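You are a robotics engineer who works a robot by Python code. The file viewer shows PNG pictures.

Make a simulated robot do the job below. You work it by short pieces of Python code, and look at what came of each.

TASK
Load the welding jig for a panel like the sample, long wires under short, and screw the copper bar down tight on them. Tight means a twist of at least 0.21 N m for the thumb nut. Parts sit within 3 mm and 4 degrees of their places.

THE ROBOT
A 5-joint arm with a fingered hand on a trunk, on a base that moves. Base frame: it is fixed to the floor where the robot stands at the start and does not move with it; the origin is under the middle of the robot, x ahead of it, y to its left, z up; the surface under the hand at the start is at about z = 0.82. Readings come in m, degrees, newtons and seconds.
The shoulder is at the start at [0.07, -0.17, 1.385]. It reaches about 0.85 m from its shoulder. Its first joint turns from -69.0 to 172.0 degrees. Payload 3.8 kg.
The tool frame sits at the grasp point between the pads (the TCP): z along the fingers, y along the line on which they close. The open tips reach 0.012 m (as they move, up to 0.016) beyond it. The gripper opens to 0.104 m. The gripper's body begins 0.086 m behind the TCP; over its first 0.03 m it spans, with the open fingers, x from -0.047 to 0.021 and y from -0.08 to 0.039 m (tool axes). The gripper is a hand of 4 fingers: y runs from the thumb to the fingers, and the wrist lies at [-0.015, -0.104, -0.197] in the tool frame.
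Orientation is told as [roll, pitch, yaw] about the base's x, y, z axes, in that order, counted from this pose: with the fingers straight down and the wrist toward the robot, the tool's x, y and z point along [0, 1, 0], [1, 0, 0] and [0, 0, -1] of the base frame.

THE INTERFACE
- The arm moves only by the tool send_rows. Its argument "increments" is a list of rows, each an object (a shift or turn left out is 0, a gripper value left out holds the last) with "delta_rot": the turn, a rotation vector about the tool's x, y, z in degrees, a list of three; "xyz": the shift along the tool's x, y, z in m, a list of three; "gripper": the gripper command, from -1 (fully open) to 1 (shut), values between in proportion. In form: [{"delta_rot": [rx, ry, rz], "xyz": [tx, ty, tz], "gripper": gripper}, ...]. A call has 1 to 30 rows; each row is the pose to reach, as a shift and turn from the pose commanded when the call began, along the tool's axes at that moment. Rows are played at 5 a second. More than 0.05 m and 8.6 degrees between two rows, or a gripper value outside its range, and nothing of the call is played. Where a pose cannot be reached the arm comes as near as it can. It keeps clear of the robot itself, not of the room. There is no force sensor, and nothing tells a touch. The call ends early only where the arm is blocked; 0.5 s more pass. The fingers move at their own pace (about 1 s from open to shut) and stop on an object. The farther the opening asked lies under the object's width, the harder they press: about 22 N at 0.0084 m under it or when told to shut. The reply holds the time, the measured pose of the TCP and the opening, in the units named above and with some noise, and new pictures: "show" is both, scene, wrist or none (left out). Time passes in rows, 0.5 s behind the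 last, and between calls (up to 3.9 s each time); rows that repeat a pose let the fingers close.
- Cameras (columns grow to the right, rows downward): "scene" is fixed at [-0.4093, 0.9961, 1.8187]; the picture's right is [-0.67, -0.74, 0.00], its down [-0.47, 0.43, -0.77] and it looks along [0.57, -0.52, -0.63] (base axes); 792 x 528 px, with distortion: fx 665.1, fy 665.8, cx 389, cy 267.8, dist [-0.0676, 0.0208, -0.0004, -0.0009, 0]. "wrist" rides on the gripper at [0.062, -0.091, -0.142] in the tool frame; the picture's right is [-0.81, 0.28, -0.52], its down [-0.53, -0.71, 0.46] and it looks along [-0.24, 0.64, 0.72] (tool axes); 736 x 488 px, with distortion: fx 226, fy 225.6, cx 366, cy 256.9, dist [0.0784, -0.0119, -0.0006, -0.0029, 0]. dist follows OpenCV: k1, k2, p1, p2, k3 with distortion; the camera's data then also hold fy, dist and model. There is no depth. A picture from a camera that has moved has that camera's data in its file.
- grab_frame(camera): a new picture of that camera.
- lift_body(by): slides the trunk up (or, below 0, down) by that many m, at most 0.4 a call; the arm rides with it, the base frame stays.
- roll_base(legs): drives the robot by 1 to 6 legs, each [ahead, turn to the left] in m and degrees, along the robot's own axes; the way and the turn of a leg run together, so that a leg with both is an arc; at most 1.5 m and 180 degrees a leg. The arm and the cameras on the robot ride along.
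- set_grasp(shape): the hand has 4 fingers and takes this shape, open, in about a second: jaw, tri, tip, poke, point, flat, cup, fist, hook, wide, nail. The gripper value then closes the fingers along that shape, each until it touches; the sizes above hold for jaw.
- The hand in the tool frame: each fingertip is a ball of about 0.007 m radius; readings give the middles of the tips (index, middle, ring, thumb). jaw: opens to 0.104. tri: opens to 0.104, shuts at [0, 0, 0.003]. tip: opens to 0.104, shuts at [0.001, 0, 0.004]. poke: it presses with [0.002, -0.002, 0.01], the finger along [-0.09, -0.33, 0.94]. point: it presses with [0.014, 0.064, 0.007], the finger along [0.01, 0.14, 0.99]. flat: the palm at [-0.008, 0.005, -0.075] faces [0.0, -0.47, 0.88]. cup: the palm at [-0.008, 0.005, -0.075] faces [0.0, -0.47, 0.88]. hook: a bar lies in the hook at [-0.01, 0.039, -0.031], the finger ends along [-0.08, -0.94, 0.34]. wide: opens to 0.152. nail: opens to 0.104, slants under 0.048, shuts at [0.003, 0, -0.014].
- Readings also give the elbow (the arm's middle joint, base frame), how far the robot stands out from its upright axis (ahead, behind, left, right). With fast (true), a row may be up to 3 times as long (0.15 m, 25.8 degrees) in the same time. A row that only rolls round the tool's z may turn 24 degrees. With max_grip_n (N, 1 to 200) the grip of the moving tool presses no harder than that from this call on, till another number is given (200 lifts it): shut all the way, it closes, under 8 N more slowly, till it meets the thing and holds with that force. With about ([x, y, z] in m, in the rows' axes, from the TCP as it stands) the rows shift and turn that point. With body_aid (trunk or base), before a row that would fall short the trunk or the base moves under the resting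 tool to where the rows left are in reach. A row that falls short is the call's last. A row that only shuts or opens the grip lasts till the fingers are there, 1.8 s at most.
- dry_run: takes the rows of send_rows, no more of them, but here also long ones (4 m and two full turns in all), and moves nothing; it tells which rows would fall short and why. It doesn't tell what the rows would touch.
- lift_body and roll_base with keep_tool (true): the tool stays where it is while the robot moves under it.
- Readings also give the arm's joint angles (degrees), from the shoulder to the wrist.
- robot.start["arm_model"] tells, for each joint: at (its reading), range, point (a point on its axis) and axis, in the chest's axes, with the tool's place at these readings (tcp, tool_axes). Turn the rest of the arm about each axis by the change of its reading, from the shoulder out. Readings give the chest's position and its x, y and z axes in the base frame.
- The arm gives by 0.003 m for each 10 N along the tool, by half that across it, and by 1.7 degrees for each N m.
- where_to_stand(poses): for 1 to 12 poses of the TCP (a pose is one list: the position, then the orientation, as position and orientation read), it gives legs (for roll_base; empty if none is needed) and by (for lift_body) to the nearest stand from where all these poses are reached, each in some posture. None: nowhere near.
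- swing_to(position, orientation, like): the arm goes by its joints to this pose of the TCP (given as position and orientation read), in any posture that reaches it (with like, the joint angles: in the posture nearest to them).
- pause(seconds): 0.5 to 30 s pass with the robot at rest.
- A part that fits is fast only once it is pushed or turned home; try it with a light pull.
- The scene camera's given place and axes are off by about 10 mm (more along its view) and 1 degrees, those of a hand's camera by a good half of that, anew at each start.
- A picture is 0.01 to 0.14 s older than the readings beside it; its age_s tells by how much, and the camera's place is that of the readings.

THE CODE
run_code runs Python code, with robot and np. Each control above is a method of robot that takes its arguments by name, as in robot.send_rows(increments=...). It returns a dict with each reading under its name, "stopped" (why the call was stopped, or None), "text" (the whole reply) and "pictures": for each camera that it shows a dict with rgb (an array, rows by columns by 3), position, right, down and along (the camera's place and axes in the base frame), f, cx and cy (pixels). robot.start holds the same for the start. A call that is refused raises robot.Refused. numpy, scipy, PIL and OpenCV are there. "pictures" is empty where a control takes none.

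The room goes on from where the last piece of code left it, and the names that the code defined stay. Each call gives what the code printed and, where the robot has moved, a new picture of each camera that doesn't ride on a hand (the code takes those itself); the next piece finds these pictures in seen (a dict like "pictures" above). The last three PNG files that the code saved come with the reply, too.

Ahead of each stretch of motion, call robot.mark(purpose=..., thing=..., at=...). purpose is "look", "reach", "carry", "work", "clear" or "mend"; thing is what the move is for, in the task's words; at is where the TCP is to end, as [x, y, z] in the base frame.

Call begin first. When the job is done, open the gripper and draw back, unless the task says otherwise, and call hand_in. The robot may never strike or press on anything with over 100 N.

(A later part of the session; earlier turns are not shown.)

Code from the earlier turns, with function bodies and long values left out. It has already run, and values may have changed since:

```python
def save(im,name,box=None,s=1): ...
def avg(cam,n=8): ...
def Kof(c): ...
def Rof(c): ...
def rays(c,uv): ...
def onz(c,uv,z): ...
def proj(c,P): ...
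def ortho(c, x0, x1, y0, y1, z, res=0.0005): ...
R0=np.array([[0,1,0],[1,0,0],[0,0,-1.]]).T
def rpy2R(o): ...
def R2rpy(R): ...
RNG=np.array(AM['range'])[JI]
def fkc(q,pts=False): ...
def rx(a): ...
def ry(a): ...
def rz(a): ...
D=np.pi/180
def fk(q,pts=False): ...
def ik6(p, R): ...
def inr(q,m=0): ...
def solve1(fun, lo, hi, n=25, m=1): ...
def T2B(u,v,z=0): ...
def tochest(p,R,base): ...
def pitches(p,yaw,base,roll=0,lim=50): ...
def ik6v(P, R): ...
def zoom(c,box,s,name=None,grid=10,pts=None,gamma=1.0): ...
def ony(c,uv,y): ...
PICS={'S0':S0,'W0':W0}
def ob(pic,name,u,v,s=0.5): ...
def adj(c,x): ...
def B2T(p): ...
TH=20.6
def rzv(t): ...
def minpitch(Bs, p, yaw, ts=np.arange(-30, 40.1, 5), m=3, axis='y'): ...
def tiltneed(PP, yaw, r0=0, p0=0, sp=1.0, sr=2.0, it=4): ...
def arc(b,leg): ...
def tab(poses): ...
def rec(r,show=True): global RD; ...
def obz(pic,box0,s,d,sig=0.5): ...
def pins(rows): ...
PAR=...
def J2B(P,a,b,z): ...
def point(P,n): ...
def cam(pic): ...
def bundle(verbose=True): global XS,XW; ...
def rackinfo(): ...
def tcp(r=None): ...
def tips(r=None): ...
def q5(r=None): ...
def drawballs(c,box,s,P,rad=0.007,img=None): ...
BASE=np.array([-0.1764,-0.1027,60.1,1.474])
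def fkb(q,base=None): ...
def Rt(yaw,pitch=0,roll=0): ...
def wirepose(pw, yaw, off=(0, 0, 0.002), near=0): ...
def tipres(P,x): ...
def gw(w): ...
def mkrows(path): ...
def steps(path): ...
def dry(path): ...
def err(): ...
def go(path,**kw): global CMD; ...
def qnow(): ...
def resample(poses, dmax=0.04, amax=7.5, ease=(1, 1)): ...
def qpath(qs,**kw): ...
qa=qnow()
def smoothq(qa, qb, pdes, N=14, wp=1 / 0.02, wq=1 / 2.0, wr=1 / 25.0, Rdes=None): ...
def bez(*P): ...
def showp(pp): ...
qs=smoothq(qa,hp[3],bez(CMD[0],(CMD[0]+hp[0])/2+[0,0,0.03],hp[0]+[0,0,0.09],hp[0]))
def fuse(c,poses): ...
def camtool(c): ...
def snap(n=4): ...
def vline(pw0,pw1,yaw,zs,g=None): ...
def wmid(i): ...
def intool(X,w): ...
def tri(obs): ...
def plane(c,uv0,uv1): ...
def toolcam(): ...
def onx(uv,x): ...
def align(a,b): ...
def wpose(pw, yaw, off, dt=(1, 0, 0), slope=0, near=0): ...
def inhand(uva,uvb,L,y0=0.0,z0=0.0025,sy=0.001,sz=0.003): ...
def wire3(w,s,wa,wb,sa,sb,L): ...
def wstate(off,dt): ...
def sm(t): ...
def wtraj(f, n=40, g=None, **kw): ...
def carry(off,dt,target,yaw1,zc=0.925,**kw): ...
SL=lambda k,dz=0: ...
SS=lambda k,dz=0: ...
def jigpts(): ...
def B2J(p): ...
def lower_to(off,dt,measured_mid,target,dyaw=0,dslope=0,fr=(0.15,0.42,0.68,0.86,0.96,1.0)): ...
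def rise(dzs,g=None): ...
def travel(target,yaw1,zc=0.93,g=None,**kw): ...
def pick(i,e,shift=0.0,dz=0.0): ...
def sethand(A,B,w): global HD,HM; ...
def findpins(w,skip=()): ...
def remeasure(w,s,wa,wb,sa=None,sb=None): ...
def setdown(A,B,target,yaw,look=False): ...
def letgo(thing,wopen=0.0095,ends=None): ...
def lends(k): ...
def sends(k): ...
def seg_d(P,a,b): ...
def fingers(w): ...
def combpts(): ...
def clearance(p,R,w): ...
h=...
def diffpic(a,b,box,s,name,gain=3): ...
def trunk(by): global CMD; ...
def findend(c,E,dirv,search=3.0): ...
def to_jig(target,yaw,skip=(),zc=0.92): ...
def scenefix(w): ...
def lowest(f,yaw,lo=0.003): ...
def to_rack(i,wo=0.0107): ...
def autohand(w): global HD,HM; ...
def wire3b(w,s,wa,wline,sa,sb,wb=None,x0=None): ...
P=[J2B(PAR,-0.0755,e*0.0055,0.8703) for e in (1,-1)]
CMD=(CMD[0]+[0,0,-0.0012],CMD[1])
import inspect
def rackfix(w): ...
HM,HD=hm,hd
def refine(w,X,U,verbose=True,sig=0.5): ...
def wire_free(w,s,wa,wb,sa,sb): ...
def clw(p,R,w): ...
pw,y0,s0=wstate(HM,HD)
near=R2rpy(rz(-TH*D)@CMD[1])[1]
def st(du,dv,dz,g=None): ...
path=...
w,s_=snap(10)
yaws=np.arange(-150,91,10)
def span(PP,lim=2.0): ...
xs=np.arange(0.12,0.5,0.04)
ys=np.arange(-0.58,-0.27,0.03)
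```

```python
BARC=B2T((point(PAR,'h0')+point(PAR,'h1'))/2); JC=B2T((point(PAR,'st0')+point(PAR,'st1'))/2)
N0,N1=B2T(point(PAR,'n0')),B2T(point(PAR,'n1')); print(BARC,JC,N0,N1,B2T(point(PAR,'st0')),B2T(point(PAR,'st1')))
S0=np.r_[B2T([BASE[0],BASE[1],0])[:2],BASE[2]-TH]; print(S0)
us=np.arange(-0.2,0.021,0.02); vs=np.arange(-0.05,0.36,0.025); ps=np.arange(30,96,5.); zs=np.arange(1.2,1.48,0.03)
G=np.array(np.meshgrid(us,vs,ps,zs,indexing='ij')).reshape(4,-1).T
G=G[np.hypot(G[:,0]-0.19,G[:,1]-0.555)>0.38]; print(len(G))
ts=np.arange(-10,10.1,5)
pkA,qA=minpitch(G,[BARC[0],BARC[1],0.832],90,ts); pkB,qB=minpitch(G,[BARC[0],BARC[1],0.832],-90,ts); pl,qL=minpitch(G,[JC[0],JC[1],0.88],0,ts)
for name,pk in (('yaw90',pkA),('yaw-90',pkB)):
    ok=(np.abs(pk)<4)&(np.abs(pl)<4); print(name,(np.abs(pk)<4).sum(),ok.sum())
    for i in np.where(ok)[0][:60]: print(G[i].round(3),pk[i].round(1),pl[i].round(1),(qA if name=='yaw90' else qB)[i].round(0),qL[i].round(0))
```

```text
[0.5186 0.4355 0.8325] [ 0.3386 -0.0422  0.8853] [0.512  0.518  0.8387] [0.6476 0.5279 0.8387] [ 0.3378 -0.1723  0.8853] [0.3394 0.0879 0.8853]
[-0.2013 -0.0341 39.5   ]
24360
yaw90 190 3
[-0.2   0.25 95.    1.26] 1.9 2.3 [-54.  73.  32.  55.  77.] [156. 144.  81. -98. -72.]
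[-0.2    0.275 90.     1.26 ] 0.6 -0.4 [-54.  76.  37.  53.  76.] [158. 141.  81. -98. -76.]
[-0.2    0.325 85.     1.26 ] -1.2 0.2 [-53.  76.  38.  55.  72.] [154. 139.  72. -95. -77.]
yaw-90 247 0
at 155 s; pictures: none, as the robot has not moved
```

```python
def stand_rel(S,P):  # table point in the robot frame of stand S
    d=np.array(P[:2])-S[:2]; return (rz(-S[2]*D)[:2,:2]@d)
def zfor(S,P,yaw,zlo=1.15,zhi=1.485):
    s=solve1(lambda z: tochest(np.array(P),rz(yaw*D)@R0,[S[0],S[1],S[2],z]),zlo,zhi,18,m=4); return s
res=[]
for L in np.arange(0.22,0.5,0.03):
    for a in np.arange(0,70,6.):
        S=arc(S0,(L,a))
        if np.hypot(S[0]-0.19,S[1]-0.555)<0.37 or S[0]>0.02: continue
        for yaw in (90,-90):
            for z,q in zfor(S,[BARC[0],BARC[1],0.832],yaw):
                if -50<q[0]<70: res.append((L,a,yaw,z,S,q))
for L,a,yaw,z,S,q in res: print(round(L,2),a,yaw,round(z,3),S.round(3),stand_rel(S,BARC).round(3),q.round(0),[ (round(zz,3),qq.round(0).tolist()) for zz,qq in zfor(S,[JC[0],JC[1],0.88],0) if -50<qq[0]<70])
```

```text
0.22 30.0 90 1.167 [-0.075  0.143 69.5  ] [ 0.482 -0.454] [-49. 114.  90.  13.  98.] []
0.22 66.0 90 1.332 [ -0.139   0.164 105.5  ] [ 0.086 -0.706] [-49.  63.  36.  44.  75.] []
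0.25 66.0 90 1.352 [ -0.13    0.191 105.5  ] [ 0.062 -0.69 ] [-49.  60.  35.  44.  72.] []
0.28 24.0 90 1.167 [-0.028  0.183 63.5  ] [ 0.47  -0.377] [-48. 117. 104.   4.  97.] []
0.28 66.0 90 1.37 [ -0.122   0.218 105.5  ] [ 0.038 -0.675] [-48.  56.  33.  46.  68.] []
0.31 24.0 90 1.193 [-0.01   0.207 63.5  ] [ 0.44  -0.371] [-49. 113. 107.  -0.  92.] []
0.31 30.0 -90 1.381 [-0.023  0.215 69.5  ] [ 0.396 -0.43 ] [  24.   23.   52. -110.  144.] []
0.31 60.0 90 1.387 [-0.098  0.243 99.5  ] [ 0.088 -0.639] [-50.  58.  47.  36.  65.] []
0.31 66.0 90 1.385 [ -0.113   0.246 105.5  ] [ 0.014 -0.66 ] [-47.  53.  31.  47.  65.] []
0.34 30.0 -90 1.431 [-0.006  0.24  69.5  ] [ 0.367 -0.423] [  21.   21.   47. -101.  146.] []
0.34 60.0 90 1.403 [-0.088  0.27  99.5  ] [ 0.063 -0.625] [-49.  54.  45.  38.  61.] []
0.34 66.0 90 1.398 [ -0.105   0.273 105.5  ] [-0.01  -0.644] [-46.  50.  28.  49.  62.] []
0.37 60.0 90 1.417 [-0.078  0.297 99.5  ] [ 0.038 -0.611] [-49.  51.  43.  40.  58.] []
at 155 s; pictures: none, as the robot has not moved
```

```python
xs=np.arange(0.26,0.5,0.03); ys=np.arange(-0.64,-0.33,0.04)
for ry_ in (-145,-155,-165):
    print('robot yaw',ry_,'chest z / J6'); print('      '+' '.join(f'{y:10.2f}' for y in ys))
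    for x in xs:
        row=[]
        for y in ys:
            s=[(z,q) for z,q in zfor(np.zeros(3),[x,y,0.832],ry_) if -50<q[0]<70]
            row.append(f'{s[0][0]:5.3f}/{s[0][1][3]:4.0f}' if s else '     -    ')
        print(f'{x:5.2f} '+' '.join(row))
```

```text
robot yaw -145 chest z / J6
           -0.64      -0.60      -0.56      -0.52      -0.48      -0.44      -0.40      -0.36
 0.26      -          -          -          -          -          -     1.442/-105      -    
 0.29      -          -          -          -     1.482/ -86 1.458/ -97 1.410/-111      -    
 0.32      -          -     1.445/ -79 1.456/ -85 1.450/ -93 1.423/-104      -          -    
 0.35 1.343/ -84 1.383/ -84 1.408/ -87 1.418/ -92 1.409/-100      -          -          -    
 0.38 1.284/ -95 1.332/ -94 1.359/ -96 1.368/-101 1.355/-110      -          -          -    
 0.41      -     1.239/-109 1.282/-109      -          -          -          -          -    
 0.44      -          -          -          -          -          -          -          -    
 0.47      -          -          -          -          -          -          -          -    
robot yaw -155 chest z / J6
           -0.64      -0.60      -0.56      -0.52      -0.48      -0.44      -0.40      -0.36
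 0.26      -          -          -          -          -          -          -     1.467/-105
 0.29      -          -          -          -          -          -          -          -    
 0.32      -          -          -     1.462/ -80 1.478/ -84 1.476/ -92 1.452/-103      -    
 0.35      -     1.366/ -86 1.404/ -86      -     1.442/ -92 1.438/-100      -          -    
 0.38 1.243/-103 1.315/ -97 1.358/ -95 1.385/ -97 1.396/-101 1.386/-109      -          -    
 0.41      -          -     1.284/-109 1.318/-109      -          -          -          -    
 0.44      -          -          -          -          -          -          -          -    
 0.47      -          -          -          -          -          -          -          -    
robot yaw -165 chest z / J6
           -0.64      -0.60      -0.56      -0.52      -0.48      -0.44      -0.40      -0.36
 0.26      -          -          -          -          -          -          -          -    
 0.29      -          -          -          -          -          -          -          -    
 0.32      -          -          -          -          -          -          -          -    
 0.35      -          -          -          -          -          -     1.480/ -90 1.468/-100
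 0.38      -          -          -          -          -          -     1.441/ -99 1.421/-109
 0.41      -          -     1.282/-108 1.335/-103 1.368/-102 1.387/-104 1.387/-110      -    
 0.44      -          -          -          -          -          -          -          -    
 0.47      -          -          -          -          -          -          -          -
at 155 s; pictures: none, as the robot has not moved
```

```python
for L in (0.30,0.315,0.33,0.345):
    for a in (30,32,34,36):
        S=arc(S0,(L,a)); s=[(round(z,3),q.round(0).tolist()) for z,q in zfor(S,[BARC[0],BARC[1],0.832],-90.4) if -50<q[0]<70]
        print(L,a,S.round(3),stand_rel(S,BARC).round(3),'leg',round(np.hypot(S[0]-0.19,S[1]-0.555),3),s)
zoom(PICS[s_],(480,150,792,528),3,'a.png',20,gamma=0.7)
```

```text
0.3 30 [-0.029  0.207 69.5  ] [ 0.405 -0.433] leg 0.411 []
0.3 32 [-0.034  0.21  71.5  ] [ 0.389 -0.452] leg 0.411 [(1.409, [29.0, 24.0, 37.0, -100.0, 144.0])]
0.3 34 [-0.038  0.212 73.5  ] [ 0.372 -0.47 ] leg 0.412 []
0.3 36 [-0.043  0.215 75.5  ] [ 0.354 -0.488] leg 0.412 []
0.315 30 [-0.02   0.219 69.5  ] [ 0.391 -0.429] leg 0.396 [(1.394, [24.0, 23.0, 50.0, -107.0, 144.0])]
0.315 32 [-0.025  0.222 71.5  ] [ 0.375 -0.448] leg 0.396 [(1.432, [28.0, 23.0, 34.0, -96.0, 145.0])]
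0.315 34 [-0.03   0.225 73.5  ] [ 0.358 -0.466] leg 0.397 []
0.315 36 [-0.035  0.227 75.5  ] [ 0.34  -0.484] leg 0.397 []
0.33 30 [-0.012  0.232 69.5  ] [ 0.377 -0.425] leg 0.381 [(1.419, [23.0, 22.0, 47.0, -103.0, 145.0])]
0.33 32 [-0.017  0.234 71.5  ] [ 0.361 -0.444] leg 0.382 [(1.452, [27.0, 22.0, 31.0, -92.0, 146.0])]
0.33 34 [-0.022  0.237 73.5  ] [ 0.344 -0.462] leg 0.382 []
0.33 36 [-0.027  0.24  75.5  ] [ 0.326 -0.479] leg 0.383 []
0.345 30 [-0.003  0.244 69.5  ] [ 0.363 -0.422] leg 0.366 [(1.441, [22.0, 21.0, 45.0, -100.0, 146.0])]
0.345 32 [-0.008  0.247 71.5  ] [ 0.346 -0.44 ] leg 0.367 []
0.345 34 [-0.014  0.249 73.5  ] [ 0.33  -0.457] leg 0.367 []
0.345 36 [-0.019  0.252 75.5  ] [ 0.312 -0.474] leg 0.368 []
at 155 s; pictures: a.png
```

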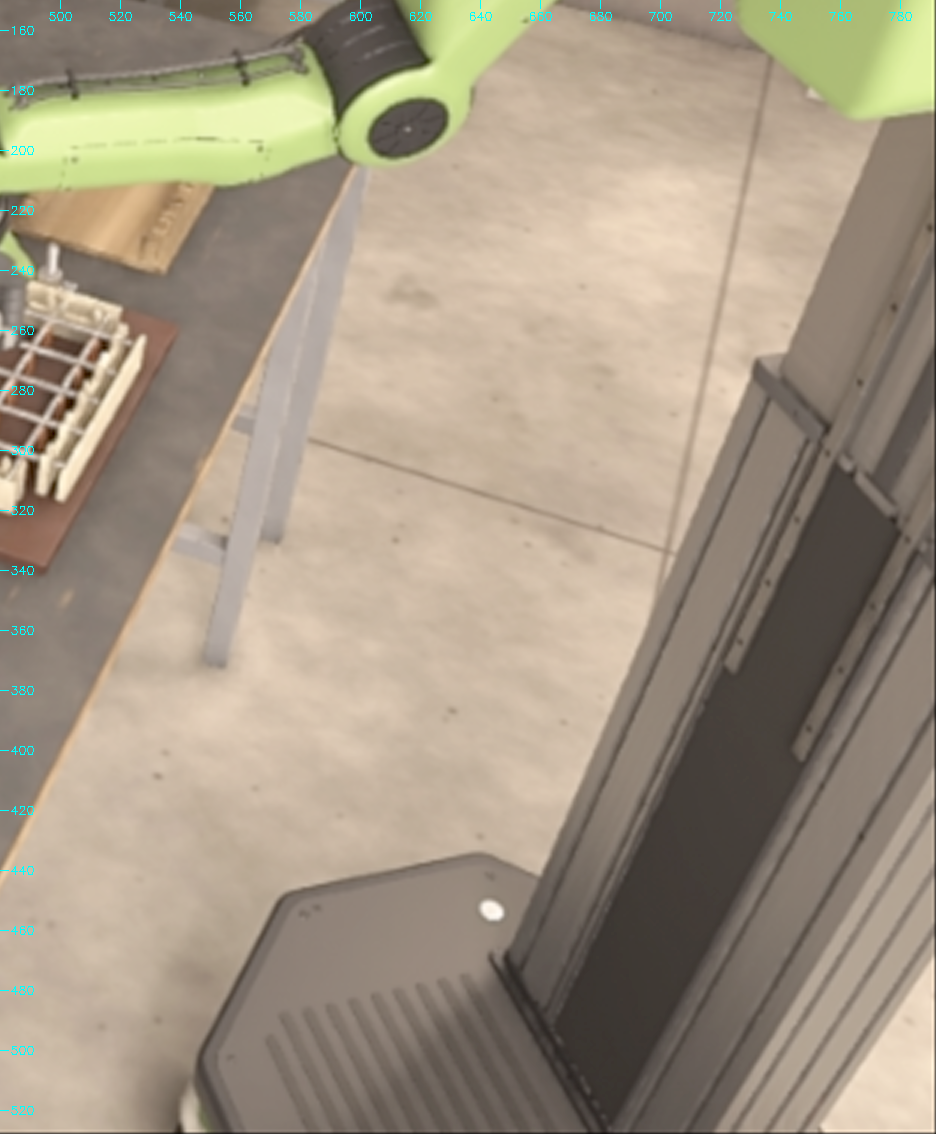

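```python
def S2BASE(S,z): p=T2B(S[0],S[1],0); return np.array([p[0],p[1],S[2]+TH,z])
def BASE2S(b=None):
    b=BASE if b is None else b; return np.r_[B2T([b[0],b[1],0])[:2],b[2]-TH]
def pose_at(pB,yaw,base,roll=0,off=(0,0,0),near=0):
    RR=lambda t: Rt(yaw,t,roll)
    s=solve1(lambda t: tochest(np.array(pB)-RR(t)@np.array(off),RR(t),base),-45,45,37)
    s=[a for a in s if -55<a[1][0]<75]
    if not s: return None
    t,q=min(s,key=lambda a:abs(a[0]-near)); return np.array(pB)-RR(t)@np.array(off),RR(t),t,q
LEG=(0.32,31.); SP=arc(S0,LEG); zP=zfor(SP,[BARC[0],BARC[1],0.832],-90.4); print(zP)
zP=zP[0][0]; bP=S2BASE(SP,zP)
h=pose_at(T2B(BARC[0],BARC[1],0.895),-90.4,bP); print(h[2],h[3])
qa=qnow(); pb,Rb_=fkb(h[3]); print('hand before drive',B2T(pb),'now',B2T(CMD[0]))
bz=bez(CMD[0],CMD[0]+[0,0,0.04],pb+[0,0,0.015],pb)
qs=smoothq(qa,h[3],bz); P=qpath(qs,dmax=0.04,amax=7.5)
path=[(a[0],a[1],gw(0.042) if i>=2 else None) for i,a in enumerate(P)]
print(np.array([B2T(a[0]) for a in path])); r=dry(path)
pr=[CMD]+path; print(min(clearance(a[0]+(b[0]-a[0])*t,b[1],0.042) for a,b in zip(pr[:-1],pr[1:]) for t in (0.33,0.66,1)))
```

```text
[(1.4239941065031827, array([ 25.6077,  22.5367,  40.7071, -99.7849, 144.9444]))]
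Traceback (most recent call last):
  File "code103", line 12, in <module>
    h=pose_at(T2B(BARC[0],BARC[1],0.895),-90.4,bP); print(h[2],h[3])
                                                          ~^^^
TypeError: 'NoneType' object is not subscriptable
at 155 s; pictures: none, as the robot has not moved
```

```python
for y in range(-120,31,15):
    x,q,c=tiltneed(np.array([[0.283,-0.435,-0.505]]),y,sp=1,sr=1); print(y,x.round(1),q.round(0))
xs=np.arange(0.0,0.5,0.06); ys=np.arange(-0.72,-0.35,0.05)
for ry_ in (-10,0,10,20,30):
    print('robot yaw',ry_,'chest z / J1'); print('      '+' '.join(f'{y:10.2f}' for y in ys))
    for x in xs:
        row=[]
        for y in ys:
            s=[(z,q) for z,q in zfor(np.zeros(3),[x,y,0.832],ry_) if -62<q[0]<70]
            row.append(f'{s[0][0]:5.3f}/{s[0][1][0]:4.0f}' if s else '     -    ')
        print(f'{x:5.2f} '+' '.join(row))
```

```text
-120 [[-1.3  0.3]] [[ -12.   33.  104. -112.  121.]]
-105 [[ 0.1 -0. ]] [[ -18.   36.  109. -103.  112.]]
-90 [[ 0.6 -0. ]] [[-23.  39. 112. -93. 104.]]
-75 [[0.3 0. ]] [[-29.  43. 114. -82.  98.]]
-60 [[-0.2 -0. ]] [[-35.  48. 115. -70.  92.]]
-45 [[-0.4  0. ]] [[-41.  54. 114. -56.  88.]]
-30 [[ 0.1 -0. ]] [[-47.  61. 112. -42.  84.]]
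-15 [[ 0.6 -0.1]] [[-51.  67. 109. -29.  79.]]
0 [[0.1 0. ]] [[-53.  71. 105. -14.  71.]]
15 [[-2.9 -1.8]] [[-54.  72. 100.  -1.  59.]]
30 [[-6.1 -8.4]] [[-53.  70.  97.   8.  43.]]
robot yaw -10 chest z / J1
           -0.72      -0.67      -0.62      -0.57      -0.52      -0.47      -0.42      -0.37
 0.00      -          -     1.409/ -48 1.451/ -47      -          -          -          -    
 0.06 1.296/ -51 1.361/ -50 1.409/ -49 1.447/ -48 1.478/ -47      -          -          -    
 0.12 1.295/ -51 1.353/ -50 1.396/ -50 1.429/ -49 1.456/ -48 1.480/ -46      -          -    
 0.18 1.280/ -52 1.334/ -51 1.372/ -51 1.401/ -50 1.422/ -49 1.439/ -48 1.455/ -46 1.477/ -44
 0.24 1.254/ -52 1.305/ -52 1.340/ -52 1.363/ -51 1.379/ -50 1.387/ -50 1.389/ -49 1.387/ -48
 0.30 1.216/ -53 1.268/ -53 1.301/ -53 1.321/ -52 1.331/ -52 1.330/ -52 1.318/ -51 1.291/ -51
 0.36 1.167/ -54 1.224/ -54 1.258/ -54 1.277/ -53 1.284/ -53 1.280/ -53 1.265/ -54 1.239/ -54
 0.42      -     1.171/ -55 1.210/ -55 1.232/ -55 1.241/ -55 1.240/ -55 1.230/ -56 1.215/ -57
 0.48      -          -     1.156/ -56 1.185/ -56 1.200/ -56 1.205/ -57 1.204/ -57 1.200/ -59
robot yaw 0 chest z / J1
           -0.72      -0.67      -0.62      -0.57      -0.52      -0.47      -0.42      -0.37
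 0.00      -     1.325/ -53 1.382/ -53 1.423/ -53 1.454/ -53 1.477/ -53      -          -    
 0.06 1.261/ -53 1.335/ -53 1.384/ -53 1.420/ -53 1.446/ -53 1.467/ -53 1.481/ -53      -    
 0.12 1.265/ -53 1.330/ -53 1.374/ -53 1.406/ -53 1.429/ -53 1.445/ -53 1.456/ -53 1.462/ -53
 0.18 1.253/ -53 1.313/ -53 1.354/ -53 1.383/ -53 1.402/ -53 1.414/ -53 1.419/ -53 1.418/ -53
 0.24 1.227/ -53 1.287/ -53 1.326/ -53 1.351/ -53 1.367/ -53 1.373/ -53 1.371/ -53 1.360/ -53
 0.30 1.189/ -53 1.251/ -53 1.290/ -53 1.313/ -53 1.326/ -53 1.328/ -53 1.320/ -53 1.298/ -53
 0.36      -     1.205/ -53 1.246/ -53 1.270/ -53 1.282/ -53 1.282/ -53 1.271/ -53 1.248/ -53
 0.42      -          -     1.195/ -53 1.222/ -53 1.236/ -53 1.238/ -53 1.229/ -53 1.212/ -53
 0.48      -          -          -     1.167/ -53 1.186/ -53 1.193/ -53 1.190/ -53 1.180/ -53
robot yaw 10 chest z / J1
           -0.72      -0.67      -0.62      -0.57      -0.52      -0.47      -0.42      -0.37
 0.00      -     1.295/ -57 1.356/ -57 1.396/ -58 1.425/ -59 1.444/ -60 1.455/ -61      -    
 0.06      -     1.307/ -56 1.359/ -57 1.395/ -57 1.420/ -58 1.436/ -59 1.445/ -60 1.446/ -61
 0.12 1.230/ -55 1.305/ -56 1.352/ -56 1.384/ -57 1.406/ -57 1.419/ -58 1.425/ -59 1.423/ -60
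 0.18 1.220/ -54 1.290/ -55 1.335/ -55 1.365/ -56 1.384/ -56 1.394/ -57 1.396/ -57 1.390/ -58
 0.24 1.194/ -54 1.265/ -54 1.309/ -55 1.337/ -55 1.354/ -55 1.362/ -56 1.360/ -56 1.347/ -56
 0.30 1.151/ -53 1.229/ -54 1.274/ -54 1.302/ -54 1.318/ -54 1.323/ -55 1.318/ -55 1.300/ -55
 0.36      -     1.180/ -53 1.231/ -53 1.260/ -53 1.276/ -53 1.280/ -53 1.273/ -53 1.255/ -53
 0.42      -          -     1.175/ -52 1.209/ -52 1.228/ -52 1.234/ -52 1.228/ -52 1.213/ -51
 0.48      -          -          -          -     1.171/ -51 1.181/ -51 1.180/ -50 1.169/ -50
robot yaw 20 chest z / J1
           -0.72      -0.67      -0.62      -0.57      -0.52      -0.47      -0.42      -0.37
 0.00      -     1.265/ -60 1.330/ -62      -          -          -          -          -    
 0.06      -     1.279/ -59 1.335/ -61 1.372/ -62      -          -          -          -    
 0.12 1.188/ -57 1.278/ -58 1.330/ -59 1.364/ -60 1.386/ -61 1.399/ -62      -          -    
 0.18 1.180/ -56 1.265/ -57 1.315/ -58 1.347/ -59 1.367/ -59 1.378/ -60 1.380/ -61 1.372/ -62
 0.24 1.151/ -55 1.241/ -56 1.290/ -57 1.322/ -57 1.341/ -58 1.350/ -58 1.350/ -59 1.339/ -59
 0.30      -     1.203/ -54 1.256/ -55 1.289/ -56 1.308/ -56 1.316/ -56 1.313/ -56 1.300/ -56
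 0.36      -          -     1.211/ -53 1.247/ -54 1.267/ -54 1.275/ -54 1.272/ -54 1.258/ -54
 0.42      -          -          -     1.193/ -52 1.217/ -52 1.227/ -52 1.225/ -52 1.212/ -51
 0.48      -          -          -          -     1.153/ -50 1.168/ -50 1.170/ -49 1.160/ -48
robot yaw 30 chest z / J1
           -0.72      -0.67      -0.62      -0.57      -0.52      -0.47      -0.42      -0.37
 0.00      -          -          -          -          -          -          -          -    
 0.06      -          -          -          -          -          -          -          -    
 0.12      -     1.252/ -61      -          -          -          -          -          -    
 0.18      -     1.239/ -60 1.294/ -61 1.330/ -62      -          -          -          -    
 0.24      -     1.213/ -58 1.271/ -59 1.306/ -59 1.328/ -60 1.339/ -61 1.340/ -61 1.331/ -61
 0.30      -     1.172/ -56 1.236/ -57 1.274/ -57 1.296/ -58 1.307/ -58 1.307/ -58 1.297/ -58
 0.36      -          -     1.187/ -54 1.230/ -55 1.255/ -55 1.267/ -55 1.267/ -55 1.257/ -54
 0.42      -          -          -     1.172/ -52 1.202/ -52 1.217/ -52 1.219/ -52 1.209/ -51
 0.48      -          -          -          -          -     1.152/ -49 1.157/ -48      -
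at 155 s; pictures: none, as the robot has not moved
```

```python
for LEG in [(0.32,31.),(0.32,33.),(0.33,34.),(0.32,36.)]:
    SP=arc(S0,LEG); rel=stand_rel(SP,BARC); print(LEG,SP.round(3),rel.round(3))
    for dz in (0.62,0.60,0.58,0.56,0.54,0.52,0.50,0.48):
        row=[]
        for yaw in (-90.4,-80,-70,-60,-45):
            x,q,c=tiltneed(np.array([[rel[0],rel[1],-dz]]),yaw-SP[2],sp=1,sr=1,it=8); row.append(f'{x[0,0]:5.1f},{x[0,1]:5.1f} J4 {q[0,2]:3.0f} J6 {q[0,3]:4.0f}')
        print(dz,' | '.join(row))
```

```text
(0.32, 31.0) [-0.02   0.225 70.5  ] [ 0.378 -0.437]
0.62   2.1, -0.6 J4  29 J6  -90 |   4.4, -1.6 J4  42 J6  -91 |   6.7, -2.1 J4  50 J6  -90 |   8.7, -2.1 J4  57 J6  -88 |  10.6, -1.2 J4  64 J6  -83
0.6   0.5, -0.2 J4  38 J6  -97 |   3.2, -1.3 J4  49 J6  -97 |   5.7, -1.9 J4  57 J6  -96 |   7.7, -1.9 J4  63 J6  -93 |   9.6, -1.1 J4  70 J6  -87
0.58  -0.6,  0.3 J4  45 J6 -103 |   2.3, -1.0 J4  55 J6 -103 |   4.7, -1.6 J4  62 J6 -100 |   6.7, -1.7 J4  68 J6  -97 |   8.6, -0.9 J4  75 J6  -92
0.56  -1.5,  0.8 J4  51 J6 -109 |   1.4, -0.6 J4  60 J6 -107 |   3.9, -1.3 J4  67 J6 -105 |   5.8, -1.4 J4  73 J6 -102 |   7.6, -0.8 J4  79 J6  -96
0.54   nan,  nan J4  57 J6 -114 |   0.6, -0.3 J4  65 J6 -112 |   3.0, -1.0 J4  71 J6 -109 |   4.9, -1.2 J4  77 J6 -106 |   6.6, -0.6 J4  83 J6 -100
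0.52   nan,  nan J4  62 J6 -118 |   nan,  nan J4  69 J6 -116 |   nan,  nan J4  75 J6 -113 |   4.1, -0.9 J4  81 J6 -110 |   5.7, -0.5 J4  87 J6 -104
0.5   nan,  nan J4  66 J6 -122 |   nan,  nan J4  73 J6 -120 |   nan,  nan J4  79 J6 -117 |   nan,  nan J4  84 J6 -114 |   4.7, -0.4 J4  91 J6 -108
0.48   nan,  nan J4  70 J6 -126 |   nan,  nan J4  77 J6 -124 |   nan,  nan J4  82 J6 -121 |   nan,  nan J4  88 J6 -118 |   3.8, -0.2 J4  94 J6 -111
(0.32, 33.0) [-0.025  0.228 72.5  ] [ 0.362 -0.456]
0.62   0.3, -0.0 J4  25 J6  -88 |   2.3, -0.8 J4  40 J6  -91 |   4.5, -1.4 J4  50 J6  -90 |   6.5, -1.6 J4  56 J6  -88 |   8.5, -1.1 J4  64 J6  -83
0.6  -1.6,  0.6 J4  35 J6  -97 |   1.0, -0.4 J4  48 J6  -97 |   3.4, -1.1 J4  56 J6  -96 |   5.4, -1.4 J4  62 J6  -93 |   7.4, -0.9 J4  70 J6  -88
0.58  -2.8,  1.3 J4  43 J6 -103 |  -0.0,  0.0 J4  54 J6 -103 |   2.4, -0.8 J4  61 J6 -101 |   4.3, -1.1 J4  67 J6  -98 |   6.3, -0.8 J4  75 J6  -92
0.56  -3.8,  2.0 J4  50 J6 -109 |  -1.0,  0.4 J4  59 J6 -108 |   1.4, -0.5 J4  66 J6 -105 |   3.3, -0.8 J4  72 J6 -102 |   5.2, -0.6 J4  79 J6  -96
0.54   nan,  nan J4  55 J6 -114 |  -1.8,  0.8 J4  64 J6 -112 |   0.5, -0.2 J4  71 J6 -110 |   2.4, -0.6 J4  76 J6 -106 |   4.2, -0.5 J4  83 J6 -100
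0.52   nan,  nan J4  60 J6 -118 |   nan,  nan J4  68 J6 -116 |   nan,  nan J4  75 J6 -114 |   1.5, -0.4 J4  80 J6 -110 |   3.1, -0.3 J4  87 J6 -104
0.5   nan,  nan J4  65 J6 -122 |   nan,  nan J4  72 J6 -120 |   nan,  nan J4  79 J6 -118 |   nan,  nan J4  84 J6 -114 |   2.1, -0.2 J4  91 J6 -108
0.48   nan,  nan J4  68 J6 -126 |   nan,  nan J4  76 J6 -124 |   nan,  nan J4  82 J6 -121 |   nan,  nan J4  87 J6 -118 |   1.1, -0.1 J4  94 J6 -112
(0.33, 34.0) [-0.022  0.237 73.5  ] [ 0.344 -0.462]
0.62  -2.0,  0.4 J4  27 J6  -91 |   0.4, -0.2 J4  43 J6  -93 |   2.8, -1.0 J4  52 J6  -92 |   4.8, -1.3 J4  59 J6  -89 |   7.0, -1.1 J4  66 J6  -84
0.6  -3.6,  1.5 J4  38 J6  -99 |  -0.8,  0.4 J4  50 J6  -99 |   1.6, -0.6 J4  58 J6  -97 |   3.7, -1.0 J4  65 J6  -94 |   5.9, -0.9 J4  72 J6  -88
0.58  -4.7,  2.4 J4  46 J6 -105 |  -1.9,  0.9 J4  56 J6 -104 |   0.6, -0.2 J4  64 J6 -102 |   2.6, -0.7 J4  70 J6  -99 |   4.7, -0.7 J4  77 J6  -93
0.56  -5.6,  3.1 J4  52 J6 -110 |  -2.8,  1.3 J4  61 J6 -109 |  -0.4,  0.2 J4  68 J6 -106 |   1.6, -0.4 J4  74 J6 -103 |   3.6, -0.5 J4  81 J6  -97
0.54   nan,  nan J4  58 J6 -115 |   nan,  nan J4  66 J6 -113 |  -1.4,  0.5 J4  73 J6 -111 |   0.6, -0.2 J4  78 J6 -107 |   2.5, -0.3 J4  85 J6 -101
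0.52   nan,  nan J4  62 J6 -119 |   nan,  nan J4  70 J6 -118 |   nan,  nan J4  77 J6 -115 |  -0.4,  0.1 J4  82 J6 -111 |   1.4, -0.2 J4  89 J6 -105
0.5   nan,  nan J4  67 J6 -124 |   nan,  nan J4  74 J6 -122 |   nan,  nan J4  80 J6 -119 |   nan,  nan J4  86 J6 -115 |   0.3, -0.0 J4  93 J6 -109
0.48   nan,  nan J4  70 J6 -128 |   nan,  nan J4  78 J6 -125 |   nan,  nan J4  84 J6 -122 |   nan,  nan J4  89 J6 -119 |  -0.8,  0.1 J4  96 J6 -112
(0.32, 36.0) [-0.032  0.231 75.5  ] [ 0.336 -0.482]
0.62   nan,  nan J4  26 J6  -88 |  -0.8,  0.2 J4  37 J6  -91 |   1.2, -0.4 J4  48 J6  -91 |   3.2, -0.8 J4  55 J6  -88 |   5.3, -0.8 J4  64 J6  -83
0.6  -4.6,  0.7 J4  27 J6  -95 |  -2.3,  0.8 J4  45 J6  -97 |  -0.0,  0.0 J4  54 J6  -96 |   1.9, -0.5 J4  61 J6  -93 |   4.0, -0.6 J4  69 J6  -88
0.58  -6.1,  2.2 J4  38 J6 -102 |  -3.5,  1.4 J4  52 J6 -103 |  -1.2,  0.4 J4  60 J6 -101 |   0.7, -0.2 J4  67 J6  -98 |   2.8, -0.4 J4  74 J6  -92
0.56  -7.2,  3.2 J4  46 J6 -108 |  -4.5,  1.9 J4  57 J6 -108 |  -2.3,  0.8 J4  65 J6 -106 |  -0.4,  0.1 J4  71 J6 -102 |   1.6, -0.2 J4  79 J6  -96
0.54   nan,  nan J4  52 J6 -113 |  -5.5,  2.4 J4  62 J6 -112 |  -3.3,  1.1 J4  70 J6 -110 |  -1.5,  0.4 J4  76 J6 -107 |   0.4, -0.1 J4  83 J6 -100
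0.52   nan,  nan J4  57 J6 -118 |   nan,  nan J4  67 J6 -117 |   nan,  nan J4  74 J6 -114 |  -2.5,  0.6 J4  80 J6 -111 |  -0.8,  0.1 J4  87 J6 -104
0.5   nan,  nan J4  62 J6 -122 |   nan,  nan J4  71 J6 -121 |   nan,  nan J4  77 J6 -118 |   nan,  nan J4  83 J6 -114 |  -2.0,  0.2 J4  90 J6 -108
0.48   nan,  nan J4  66 J6 -126 |   nan,  nan J4  74 J6 -124 |   nan,  nan J4  81 J6 -122 |   nan,  nan J4  86 J6 -118 |  -3.1,  0.3 J4  94 J6 -112
at 155 s; pictures: none, as the robot has not moved
```

```python
def tpose(pB,yaw,base=None,off=(0,0,0),r0=0,p0=0,sp=1.0,sr=1.0,q0=None):
    # pose with tool point off at pB, table yaw given, least tilt from (p0,r0) that the 5 joints allow
    base=BASE if base is None else base; best=None
    for b in (0,1):
        x=np.zeros(2)
        def ev(x):
            R=Rt(yaw,p0+x[0],r0+x[1]); c=ik6(*tochest(np.array(pB)-R@np.array(off),R,base))
            return (c[b][0],c[b][1]) if c else (None,None)
        ok=True
        for k in range(12):
            q,r=ev(x)
            if q is None: ok=False; break
            if abs(r)<1e-3 and k>1: break
            r1,r2=ev(x+[.02,0])[1],ev(x+[0,.02])[1]
            if r1 is None or r2 is None: ok=False; break
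            g=np.array([r1-r,r2-r])/.02; S=np.array([sp,sr])**2; x=np.clip(g*S*((g@x-r)/(g*g@S+1e-12)),-45,45)
        if not ok: continue
        q,r=ev(x)
        if q is None or abs(r)>0.05 or not inr(q,0.5) or q[0]>90: continue
        c=np.hypot(x[0]/sp,x[1]/sr)
        if best is None or c<best[0]: R=Rt(yaw,p0+x[0],r0+x[1]); best=(c,(np.array(pB)-R@np.array(off),R,x+[p0,r0],q))
    return None if best is None else best[1]
def R2B(x,y,z,b=None):
    b=BASE if b is None else b; return np.r_[np.array(b[:2])+rz(b[2]*D)[:2,:2]@[x,y],z]
LEG=(0.32,32.); SP=arc(S0,LEG)
h=tpose(R2B(0.395,-0.40,0.935),-128+S0[2]); print(h[2],h[3],B2T(h[0]))
qa=qnow(); bz=bez(CMD[0],CMD[0]+[0,0,0.03],h[0]+[0,0,0.003],h[0])
P=qpath(smoothq(qa,h[3],bz,N=8),dmax=0.04,amax=7.5)
path=[(a[0],a[1],gw(0.042) if i>=1 else None) for i,a in enumerate(P)]
print(np.array([B2T(a[0]) for a in path])); r=dry(path)
pr=[CMD]+path; print(min(clearance(a[0]+(b[0]-a[0])*t,b[1],0.042) for a,b in zip(pr[:-1],pr[1:]) for t in (0.33,0.66,1)))
print([k for k in RD.keys()])
```

```text
[ 7.811  -1.8915] [   9.7798   24.5536   84.1724 -111.8457  119.164 ] [ 0.358  -0.0915  0.935 ]
[[ 0.3401  0.0233  0.9069]
 [ 0.3444  0.0031  0.9173]
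 [ 0.35   -0.0265  0.9245]
 [ 0.3553 -0.0566  0.9291]
 [ 0.3586 -0.0794  0.9324]
 [ 0.358  -0.0915  0.935 ]]
6 rows, max step [0.031  2.9416] every row is in reach
0.027345624498687514
['stopped', 'text', 'time', 'position', 'orientation', 'gripper_width', 'shape', 'fingertips', 'joint angles', 'elbow', "joints allow a turn about the tool's z of", 'trunk travel left (down, up)', 'robot x, y, heading', 'stands out', 'chest position', 'chest axes', 'pictures']
at 155 s; pictures: scene
```

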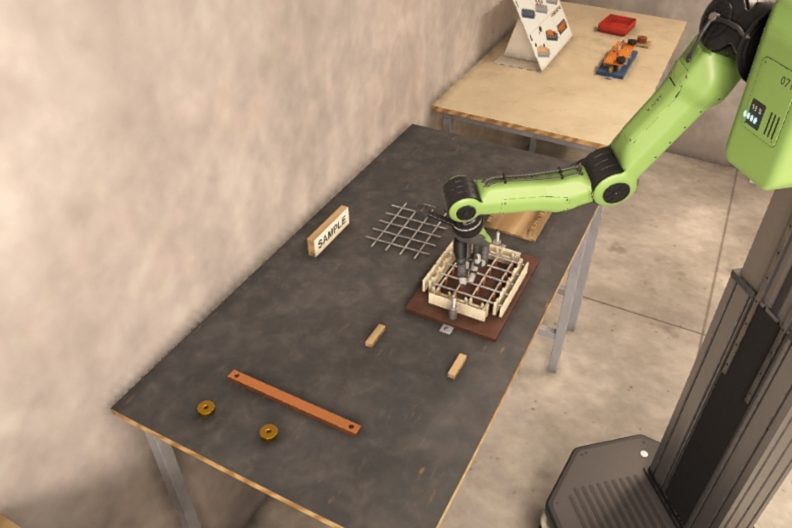

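```python
def rdbase(r=None):
    r=r or RD; ax=np.array(r['chest axes']); c=np.array(r['chest position']); b=r['robot x, y, heading']
    return np.array([(b[0]+c[0])/2,(b[1]+c[1])/2,np.degrees(np.arctan2(ax[0,1],ax[0,0])),c[2]])
print(rdbase(),BASE)
DBASE=BASE-rdbase(); DBASE[:2]=rz(-BASE[2]*D)[:2,:2]@DBASE[:2]; print(DBASE)
def drive(legs):
    global CMD
    pc,Rc=tochest(*CMD,BASE); r=rec(robot.roll_base(legs=[list(map(float,l)) for l in legs])); b=rdbase(r)
    BASE[:2]=b[:2]+rz(b[2]*D)[:2,:2]@DBASE[:2]; BASE[2]=b[2]+DBASE[2]
    Rb=rz(BASE[2]*D); CMD=(Rb@pc+BASE[[0,1,3]],Rb@Rc); e=err(); print('  stand',BASE2S().round(4),'chest z',b[3],'off (mm)',e[0].round(1),'deg',e[1].round(2))
    extra=[l for l in r['text'].split('\n') if l.split(':')[0] not in ('time','position','orientation','gripper_width','shape','fingertips','joint angles','elbow','trunk travel left (down, up)','robot x, y, heading','chest position')]
    print('  ',extra); return r
h=tpose(R2B(0.42,-0.355,0.935),-128+S0[2]); print(h[2],h[3],B2T(h[0]))
bz=bez(CMD[0],CMD[0]+[0,0,0.025],h[0]+[0,0,0.0],h[0])
P=qpath(smoothq(qnow(),h[3],bz,N=8),dmax=0.04,amax=7.5)
path=[(a[0],a[1],gw(0.042) if i>=1 else None) for i,a in enumerate(P)]
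r=dry(path); assert 'would fall short' not in r['text']
robot.mark(purpose='reach',thing='copper bar',at=T2B(BARC[0],BARC[1],0.832).tolist())
go(path); wj,sj=snap(6)
drive([LEG]); print('planned',SP); w,s_=snap(6)
save(PICS[wj]['rgb'],'a.png'); zoom(PICS[w],(0,0,736,488),2,'b.png',40,proj(cam(w),[point(PAR,n) for n in ('h0','h1','n0','n1','b00','b01','b10','b11','st0','st1')]))
```

```text
[-0.1759 -0.1022 60.0995  1.4519] [-0.1764 -0.1027 60.1     1.449 ]
[-0.0007  0.0002  0.0005 -0.0029]
[12.4072 -3.5023] [  12.9319   19.9972   83.4757 -112.8402  119.1478] [ 0.3486 -0.0408  0.935 ]
4 rows, max step [0.0278 2.5944] every row is in reach
stopped: None | t 156.2 pos [0.341, 0.0855, 0.9356] ori [-3.6, 12.4, -68.1] w 0.0379 q [13.0, 19.9, 0.0, 83.0, 0.0, -112.6, 119.3] base [-0.1758, -0.1022, 60.3] chest [-0.1761, -0.1024, 1.4519]
  off (mm) [0.3 1.1 0.6] deg [-0.04  0.09 -0.18] tips [[0.0079, 0.0283, 0.0043], [-0.0076, 0.0277, 0.0039], [-0.0253, -0.0074, -0.0564], [0.0, -0.0277, 0.0026]]
   ["joints allow a turn about the tool's z of: [0.0, 0.0]"]
pictures 63
stopped: None | t 158.9 pos [0.2531, 0.6259, 0.9348] ori [-3.7, 12.3, -36.9] w 0.0379 q [13.1, 20.0, 0.0, 82.9, 0.0, -112.5, 118.7] base [-0.0983, 0.1997, 91.0] chest [-0.0958, 0.2005, 1.4506]
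  stand [-0.0209  0.2209 70.3115] chest z 1.4506 off (mm) [ 2.1  0.9 -0.2] deg [-0.22  0.03  0.23]
   ['stands out: [0.54, 0.272, 0.309, 0.416]', 'chest axes: [[-0.0159, 0.9999, 0.0006], [-0.9999, -0.0159, 0.0004], [0.0004, -0.0006, 1.0]]']
planned [-0.0224  0.2262 71.5   ]
pictures 64
at 159 s; pictures: scene, a.png, b.png
```

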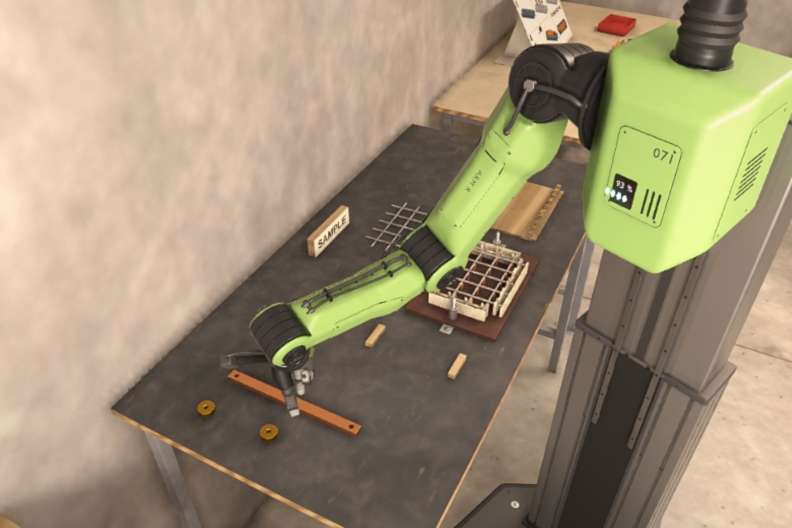

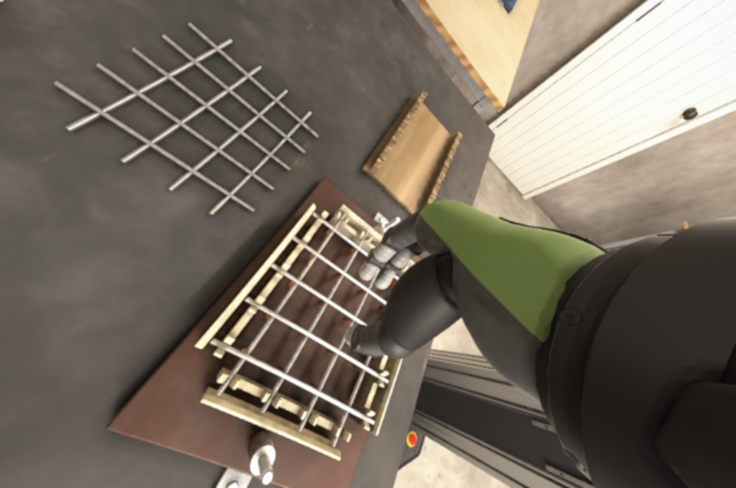

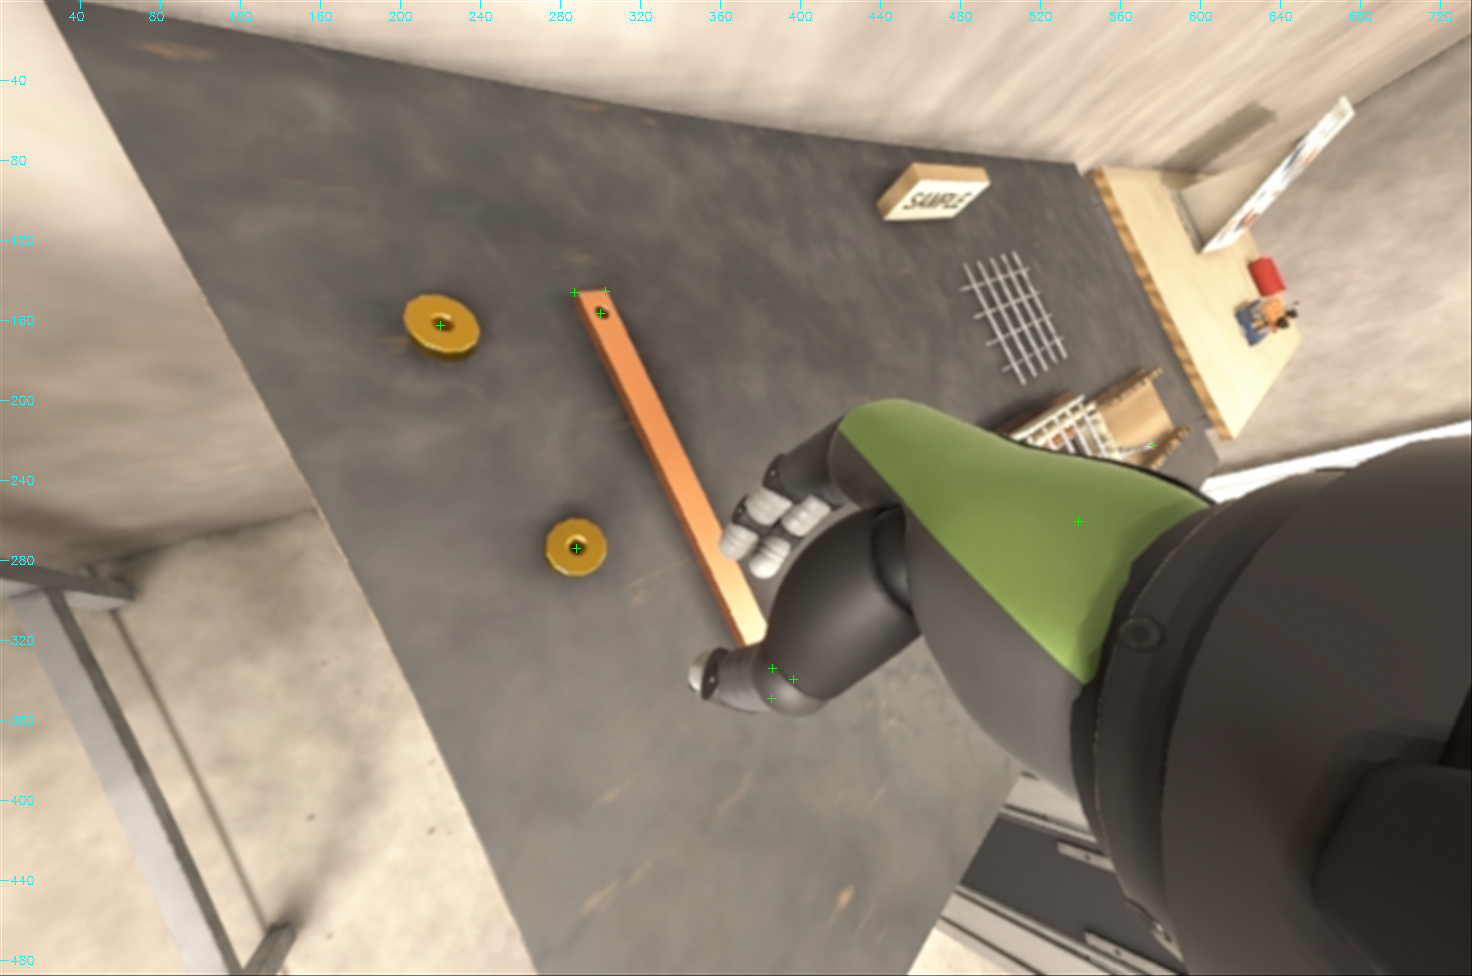

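```python
zoom(PICS[w],(190,130,330,200),9,'a.png',10,gamma=0.7); zoom(PICS[w],(260,245,320,305),14,'b.png',5,gamma=0.8)
SP=BASE2S(); print(stand_rel(SP,BARC), zfor(SP,[BARC[0],BARC[1],0.829],-90.4))
for z in (0.88,0.865,0.85,0.84,0.832):
    for yaw in (-90.4,-85):
        h=tpose(T2B(BARC[0],BARC[1],z),yaw); print(z,yaw,None if h is None else (h[2].round(1),h[3].round(0)))
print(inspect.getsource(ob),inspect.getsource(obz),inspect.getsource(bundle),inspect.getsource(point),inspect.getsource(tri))
```

```text
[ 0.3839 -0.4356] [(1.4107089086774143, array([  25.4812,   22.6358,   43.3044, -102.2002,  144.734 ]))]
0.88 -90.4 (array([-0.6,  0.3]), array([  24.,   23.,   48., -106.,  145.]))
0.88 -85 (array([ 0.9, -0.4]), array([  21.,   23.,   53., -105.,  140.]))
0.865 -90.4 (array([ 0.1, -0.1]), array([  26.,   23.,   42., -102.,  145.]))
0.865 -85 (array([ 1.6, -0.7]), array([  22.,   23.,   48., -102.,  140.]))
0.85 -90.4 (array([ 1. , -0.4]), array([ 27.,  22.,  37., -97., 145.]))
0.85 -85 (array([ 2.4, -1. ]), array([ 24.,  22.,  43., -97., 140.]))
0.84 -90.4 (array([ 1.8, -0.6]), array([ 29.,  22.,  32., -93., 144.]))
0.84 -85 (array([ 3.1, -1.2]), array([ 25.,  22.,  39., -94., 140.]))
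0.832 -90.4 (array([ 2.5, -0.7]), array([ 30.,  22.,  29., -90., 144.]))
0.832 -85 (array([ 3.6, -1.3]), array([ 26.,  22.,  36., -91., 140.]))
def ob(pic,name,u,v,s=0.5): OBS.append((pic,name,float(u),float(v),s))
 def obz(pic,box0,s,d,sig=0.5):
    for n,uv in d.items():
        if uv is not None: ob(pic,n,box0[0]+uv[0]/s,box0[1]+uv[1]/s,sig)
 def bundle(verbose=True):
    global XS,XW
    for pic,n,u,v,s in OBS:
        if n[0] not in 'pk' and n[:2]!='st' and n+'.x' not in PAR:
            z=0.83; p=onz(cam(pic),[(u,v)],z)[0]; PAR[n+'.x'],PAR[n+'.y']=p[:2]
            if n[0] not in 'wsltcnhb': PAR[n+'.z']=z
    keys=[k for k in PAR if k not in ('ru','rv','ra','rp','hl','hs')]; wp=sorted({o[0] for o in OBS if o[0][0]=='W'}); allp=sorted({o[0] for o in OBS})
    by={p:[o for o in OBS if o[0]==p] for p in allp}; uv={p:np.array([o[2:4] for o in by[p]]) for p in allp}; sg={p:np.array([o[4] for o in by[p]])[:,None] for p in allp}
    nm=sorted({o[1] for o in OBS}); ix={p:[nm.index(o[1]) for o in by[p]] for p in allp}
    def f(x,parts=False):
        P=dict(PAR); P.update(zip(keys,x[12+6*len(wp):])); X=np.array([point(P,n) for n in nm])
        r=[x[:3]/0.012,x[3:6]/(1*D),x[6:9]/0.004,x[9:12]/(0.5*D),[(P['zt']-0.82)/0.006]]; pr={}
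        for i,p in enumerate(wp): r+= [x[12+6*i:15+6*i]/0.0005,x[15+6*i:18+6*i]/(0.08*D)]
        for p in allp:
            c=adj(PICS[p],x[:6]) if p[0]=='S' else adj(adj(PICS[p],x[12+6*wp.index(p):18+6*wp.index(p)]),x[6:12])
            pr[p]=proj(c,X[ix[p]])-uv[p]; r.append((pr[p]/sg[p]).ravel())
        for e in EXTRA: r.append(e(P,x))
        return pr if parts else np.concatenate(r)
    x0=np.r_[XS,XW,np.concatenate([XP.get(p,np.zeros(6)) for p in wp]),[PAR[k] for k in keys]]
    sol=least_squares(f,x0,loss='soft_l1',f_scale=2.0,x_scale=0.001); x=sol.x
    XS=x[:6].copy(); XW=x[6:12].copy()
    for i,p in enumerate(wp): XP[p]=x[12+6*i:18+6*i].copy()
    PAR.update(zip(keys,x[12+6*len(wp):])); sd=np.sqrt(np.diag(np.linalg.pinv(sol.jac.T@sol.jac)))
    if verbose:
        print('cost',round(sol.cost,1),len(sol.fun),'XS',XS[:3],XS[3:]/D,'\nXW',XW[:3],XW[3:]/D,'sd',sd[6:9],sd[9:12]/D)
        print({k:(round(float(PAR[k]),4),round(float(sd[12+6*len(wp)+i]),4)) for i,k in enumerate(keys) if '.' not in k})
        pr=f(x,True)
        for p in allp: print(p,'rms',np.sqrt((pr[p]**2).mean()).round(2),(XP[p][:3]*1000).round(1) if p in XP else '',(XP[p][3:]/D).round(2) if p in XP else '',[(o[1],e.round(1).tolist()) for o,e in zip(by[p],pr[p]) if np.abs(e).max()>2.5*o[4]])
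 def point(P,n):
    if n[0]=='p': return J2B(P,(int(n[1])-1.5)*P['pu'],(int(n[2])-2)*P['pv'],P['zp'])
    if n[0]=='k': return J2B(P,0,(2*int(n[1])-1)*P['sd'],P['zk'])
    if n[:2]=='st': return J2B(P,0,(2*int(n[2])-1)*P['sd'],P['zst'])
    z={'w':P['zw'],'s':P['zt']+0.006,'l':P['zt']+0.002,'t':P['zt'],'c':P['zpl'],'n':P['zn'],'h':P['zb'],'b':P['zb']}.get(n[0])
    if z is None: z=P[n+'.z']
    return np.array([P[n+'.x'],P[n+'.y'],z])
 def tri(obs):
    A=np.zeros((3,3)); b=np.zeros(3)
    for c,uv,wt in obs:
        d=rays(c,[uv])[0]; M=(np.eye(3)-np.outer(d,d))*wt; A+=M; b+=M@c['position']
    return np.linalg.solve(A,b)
at 159 s; pictures: a.png, b.png
```

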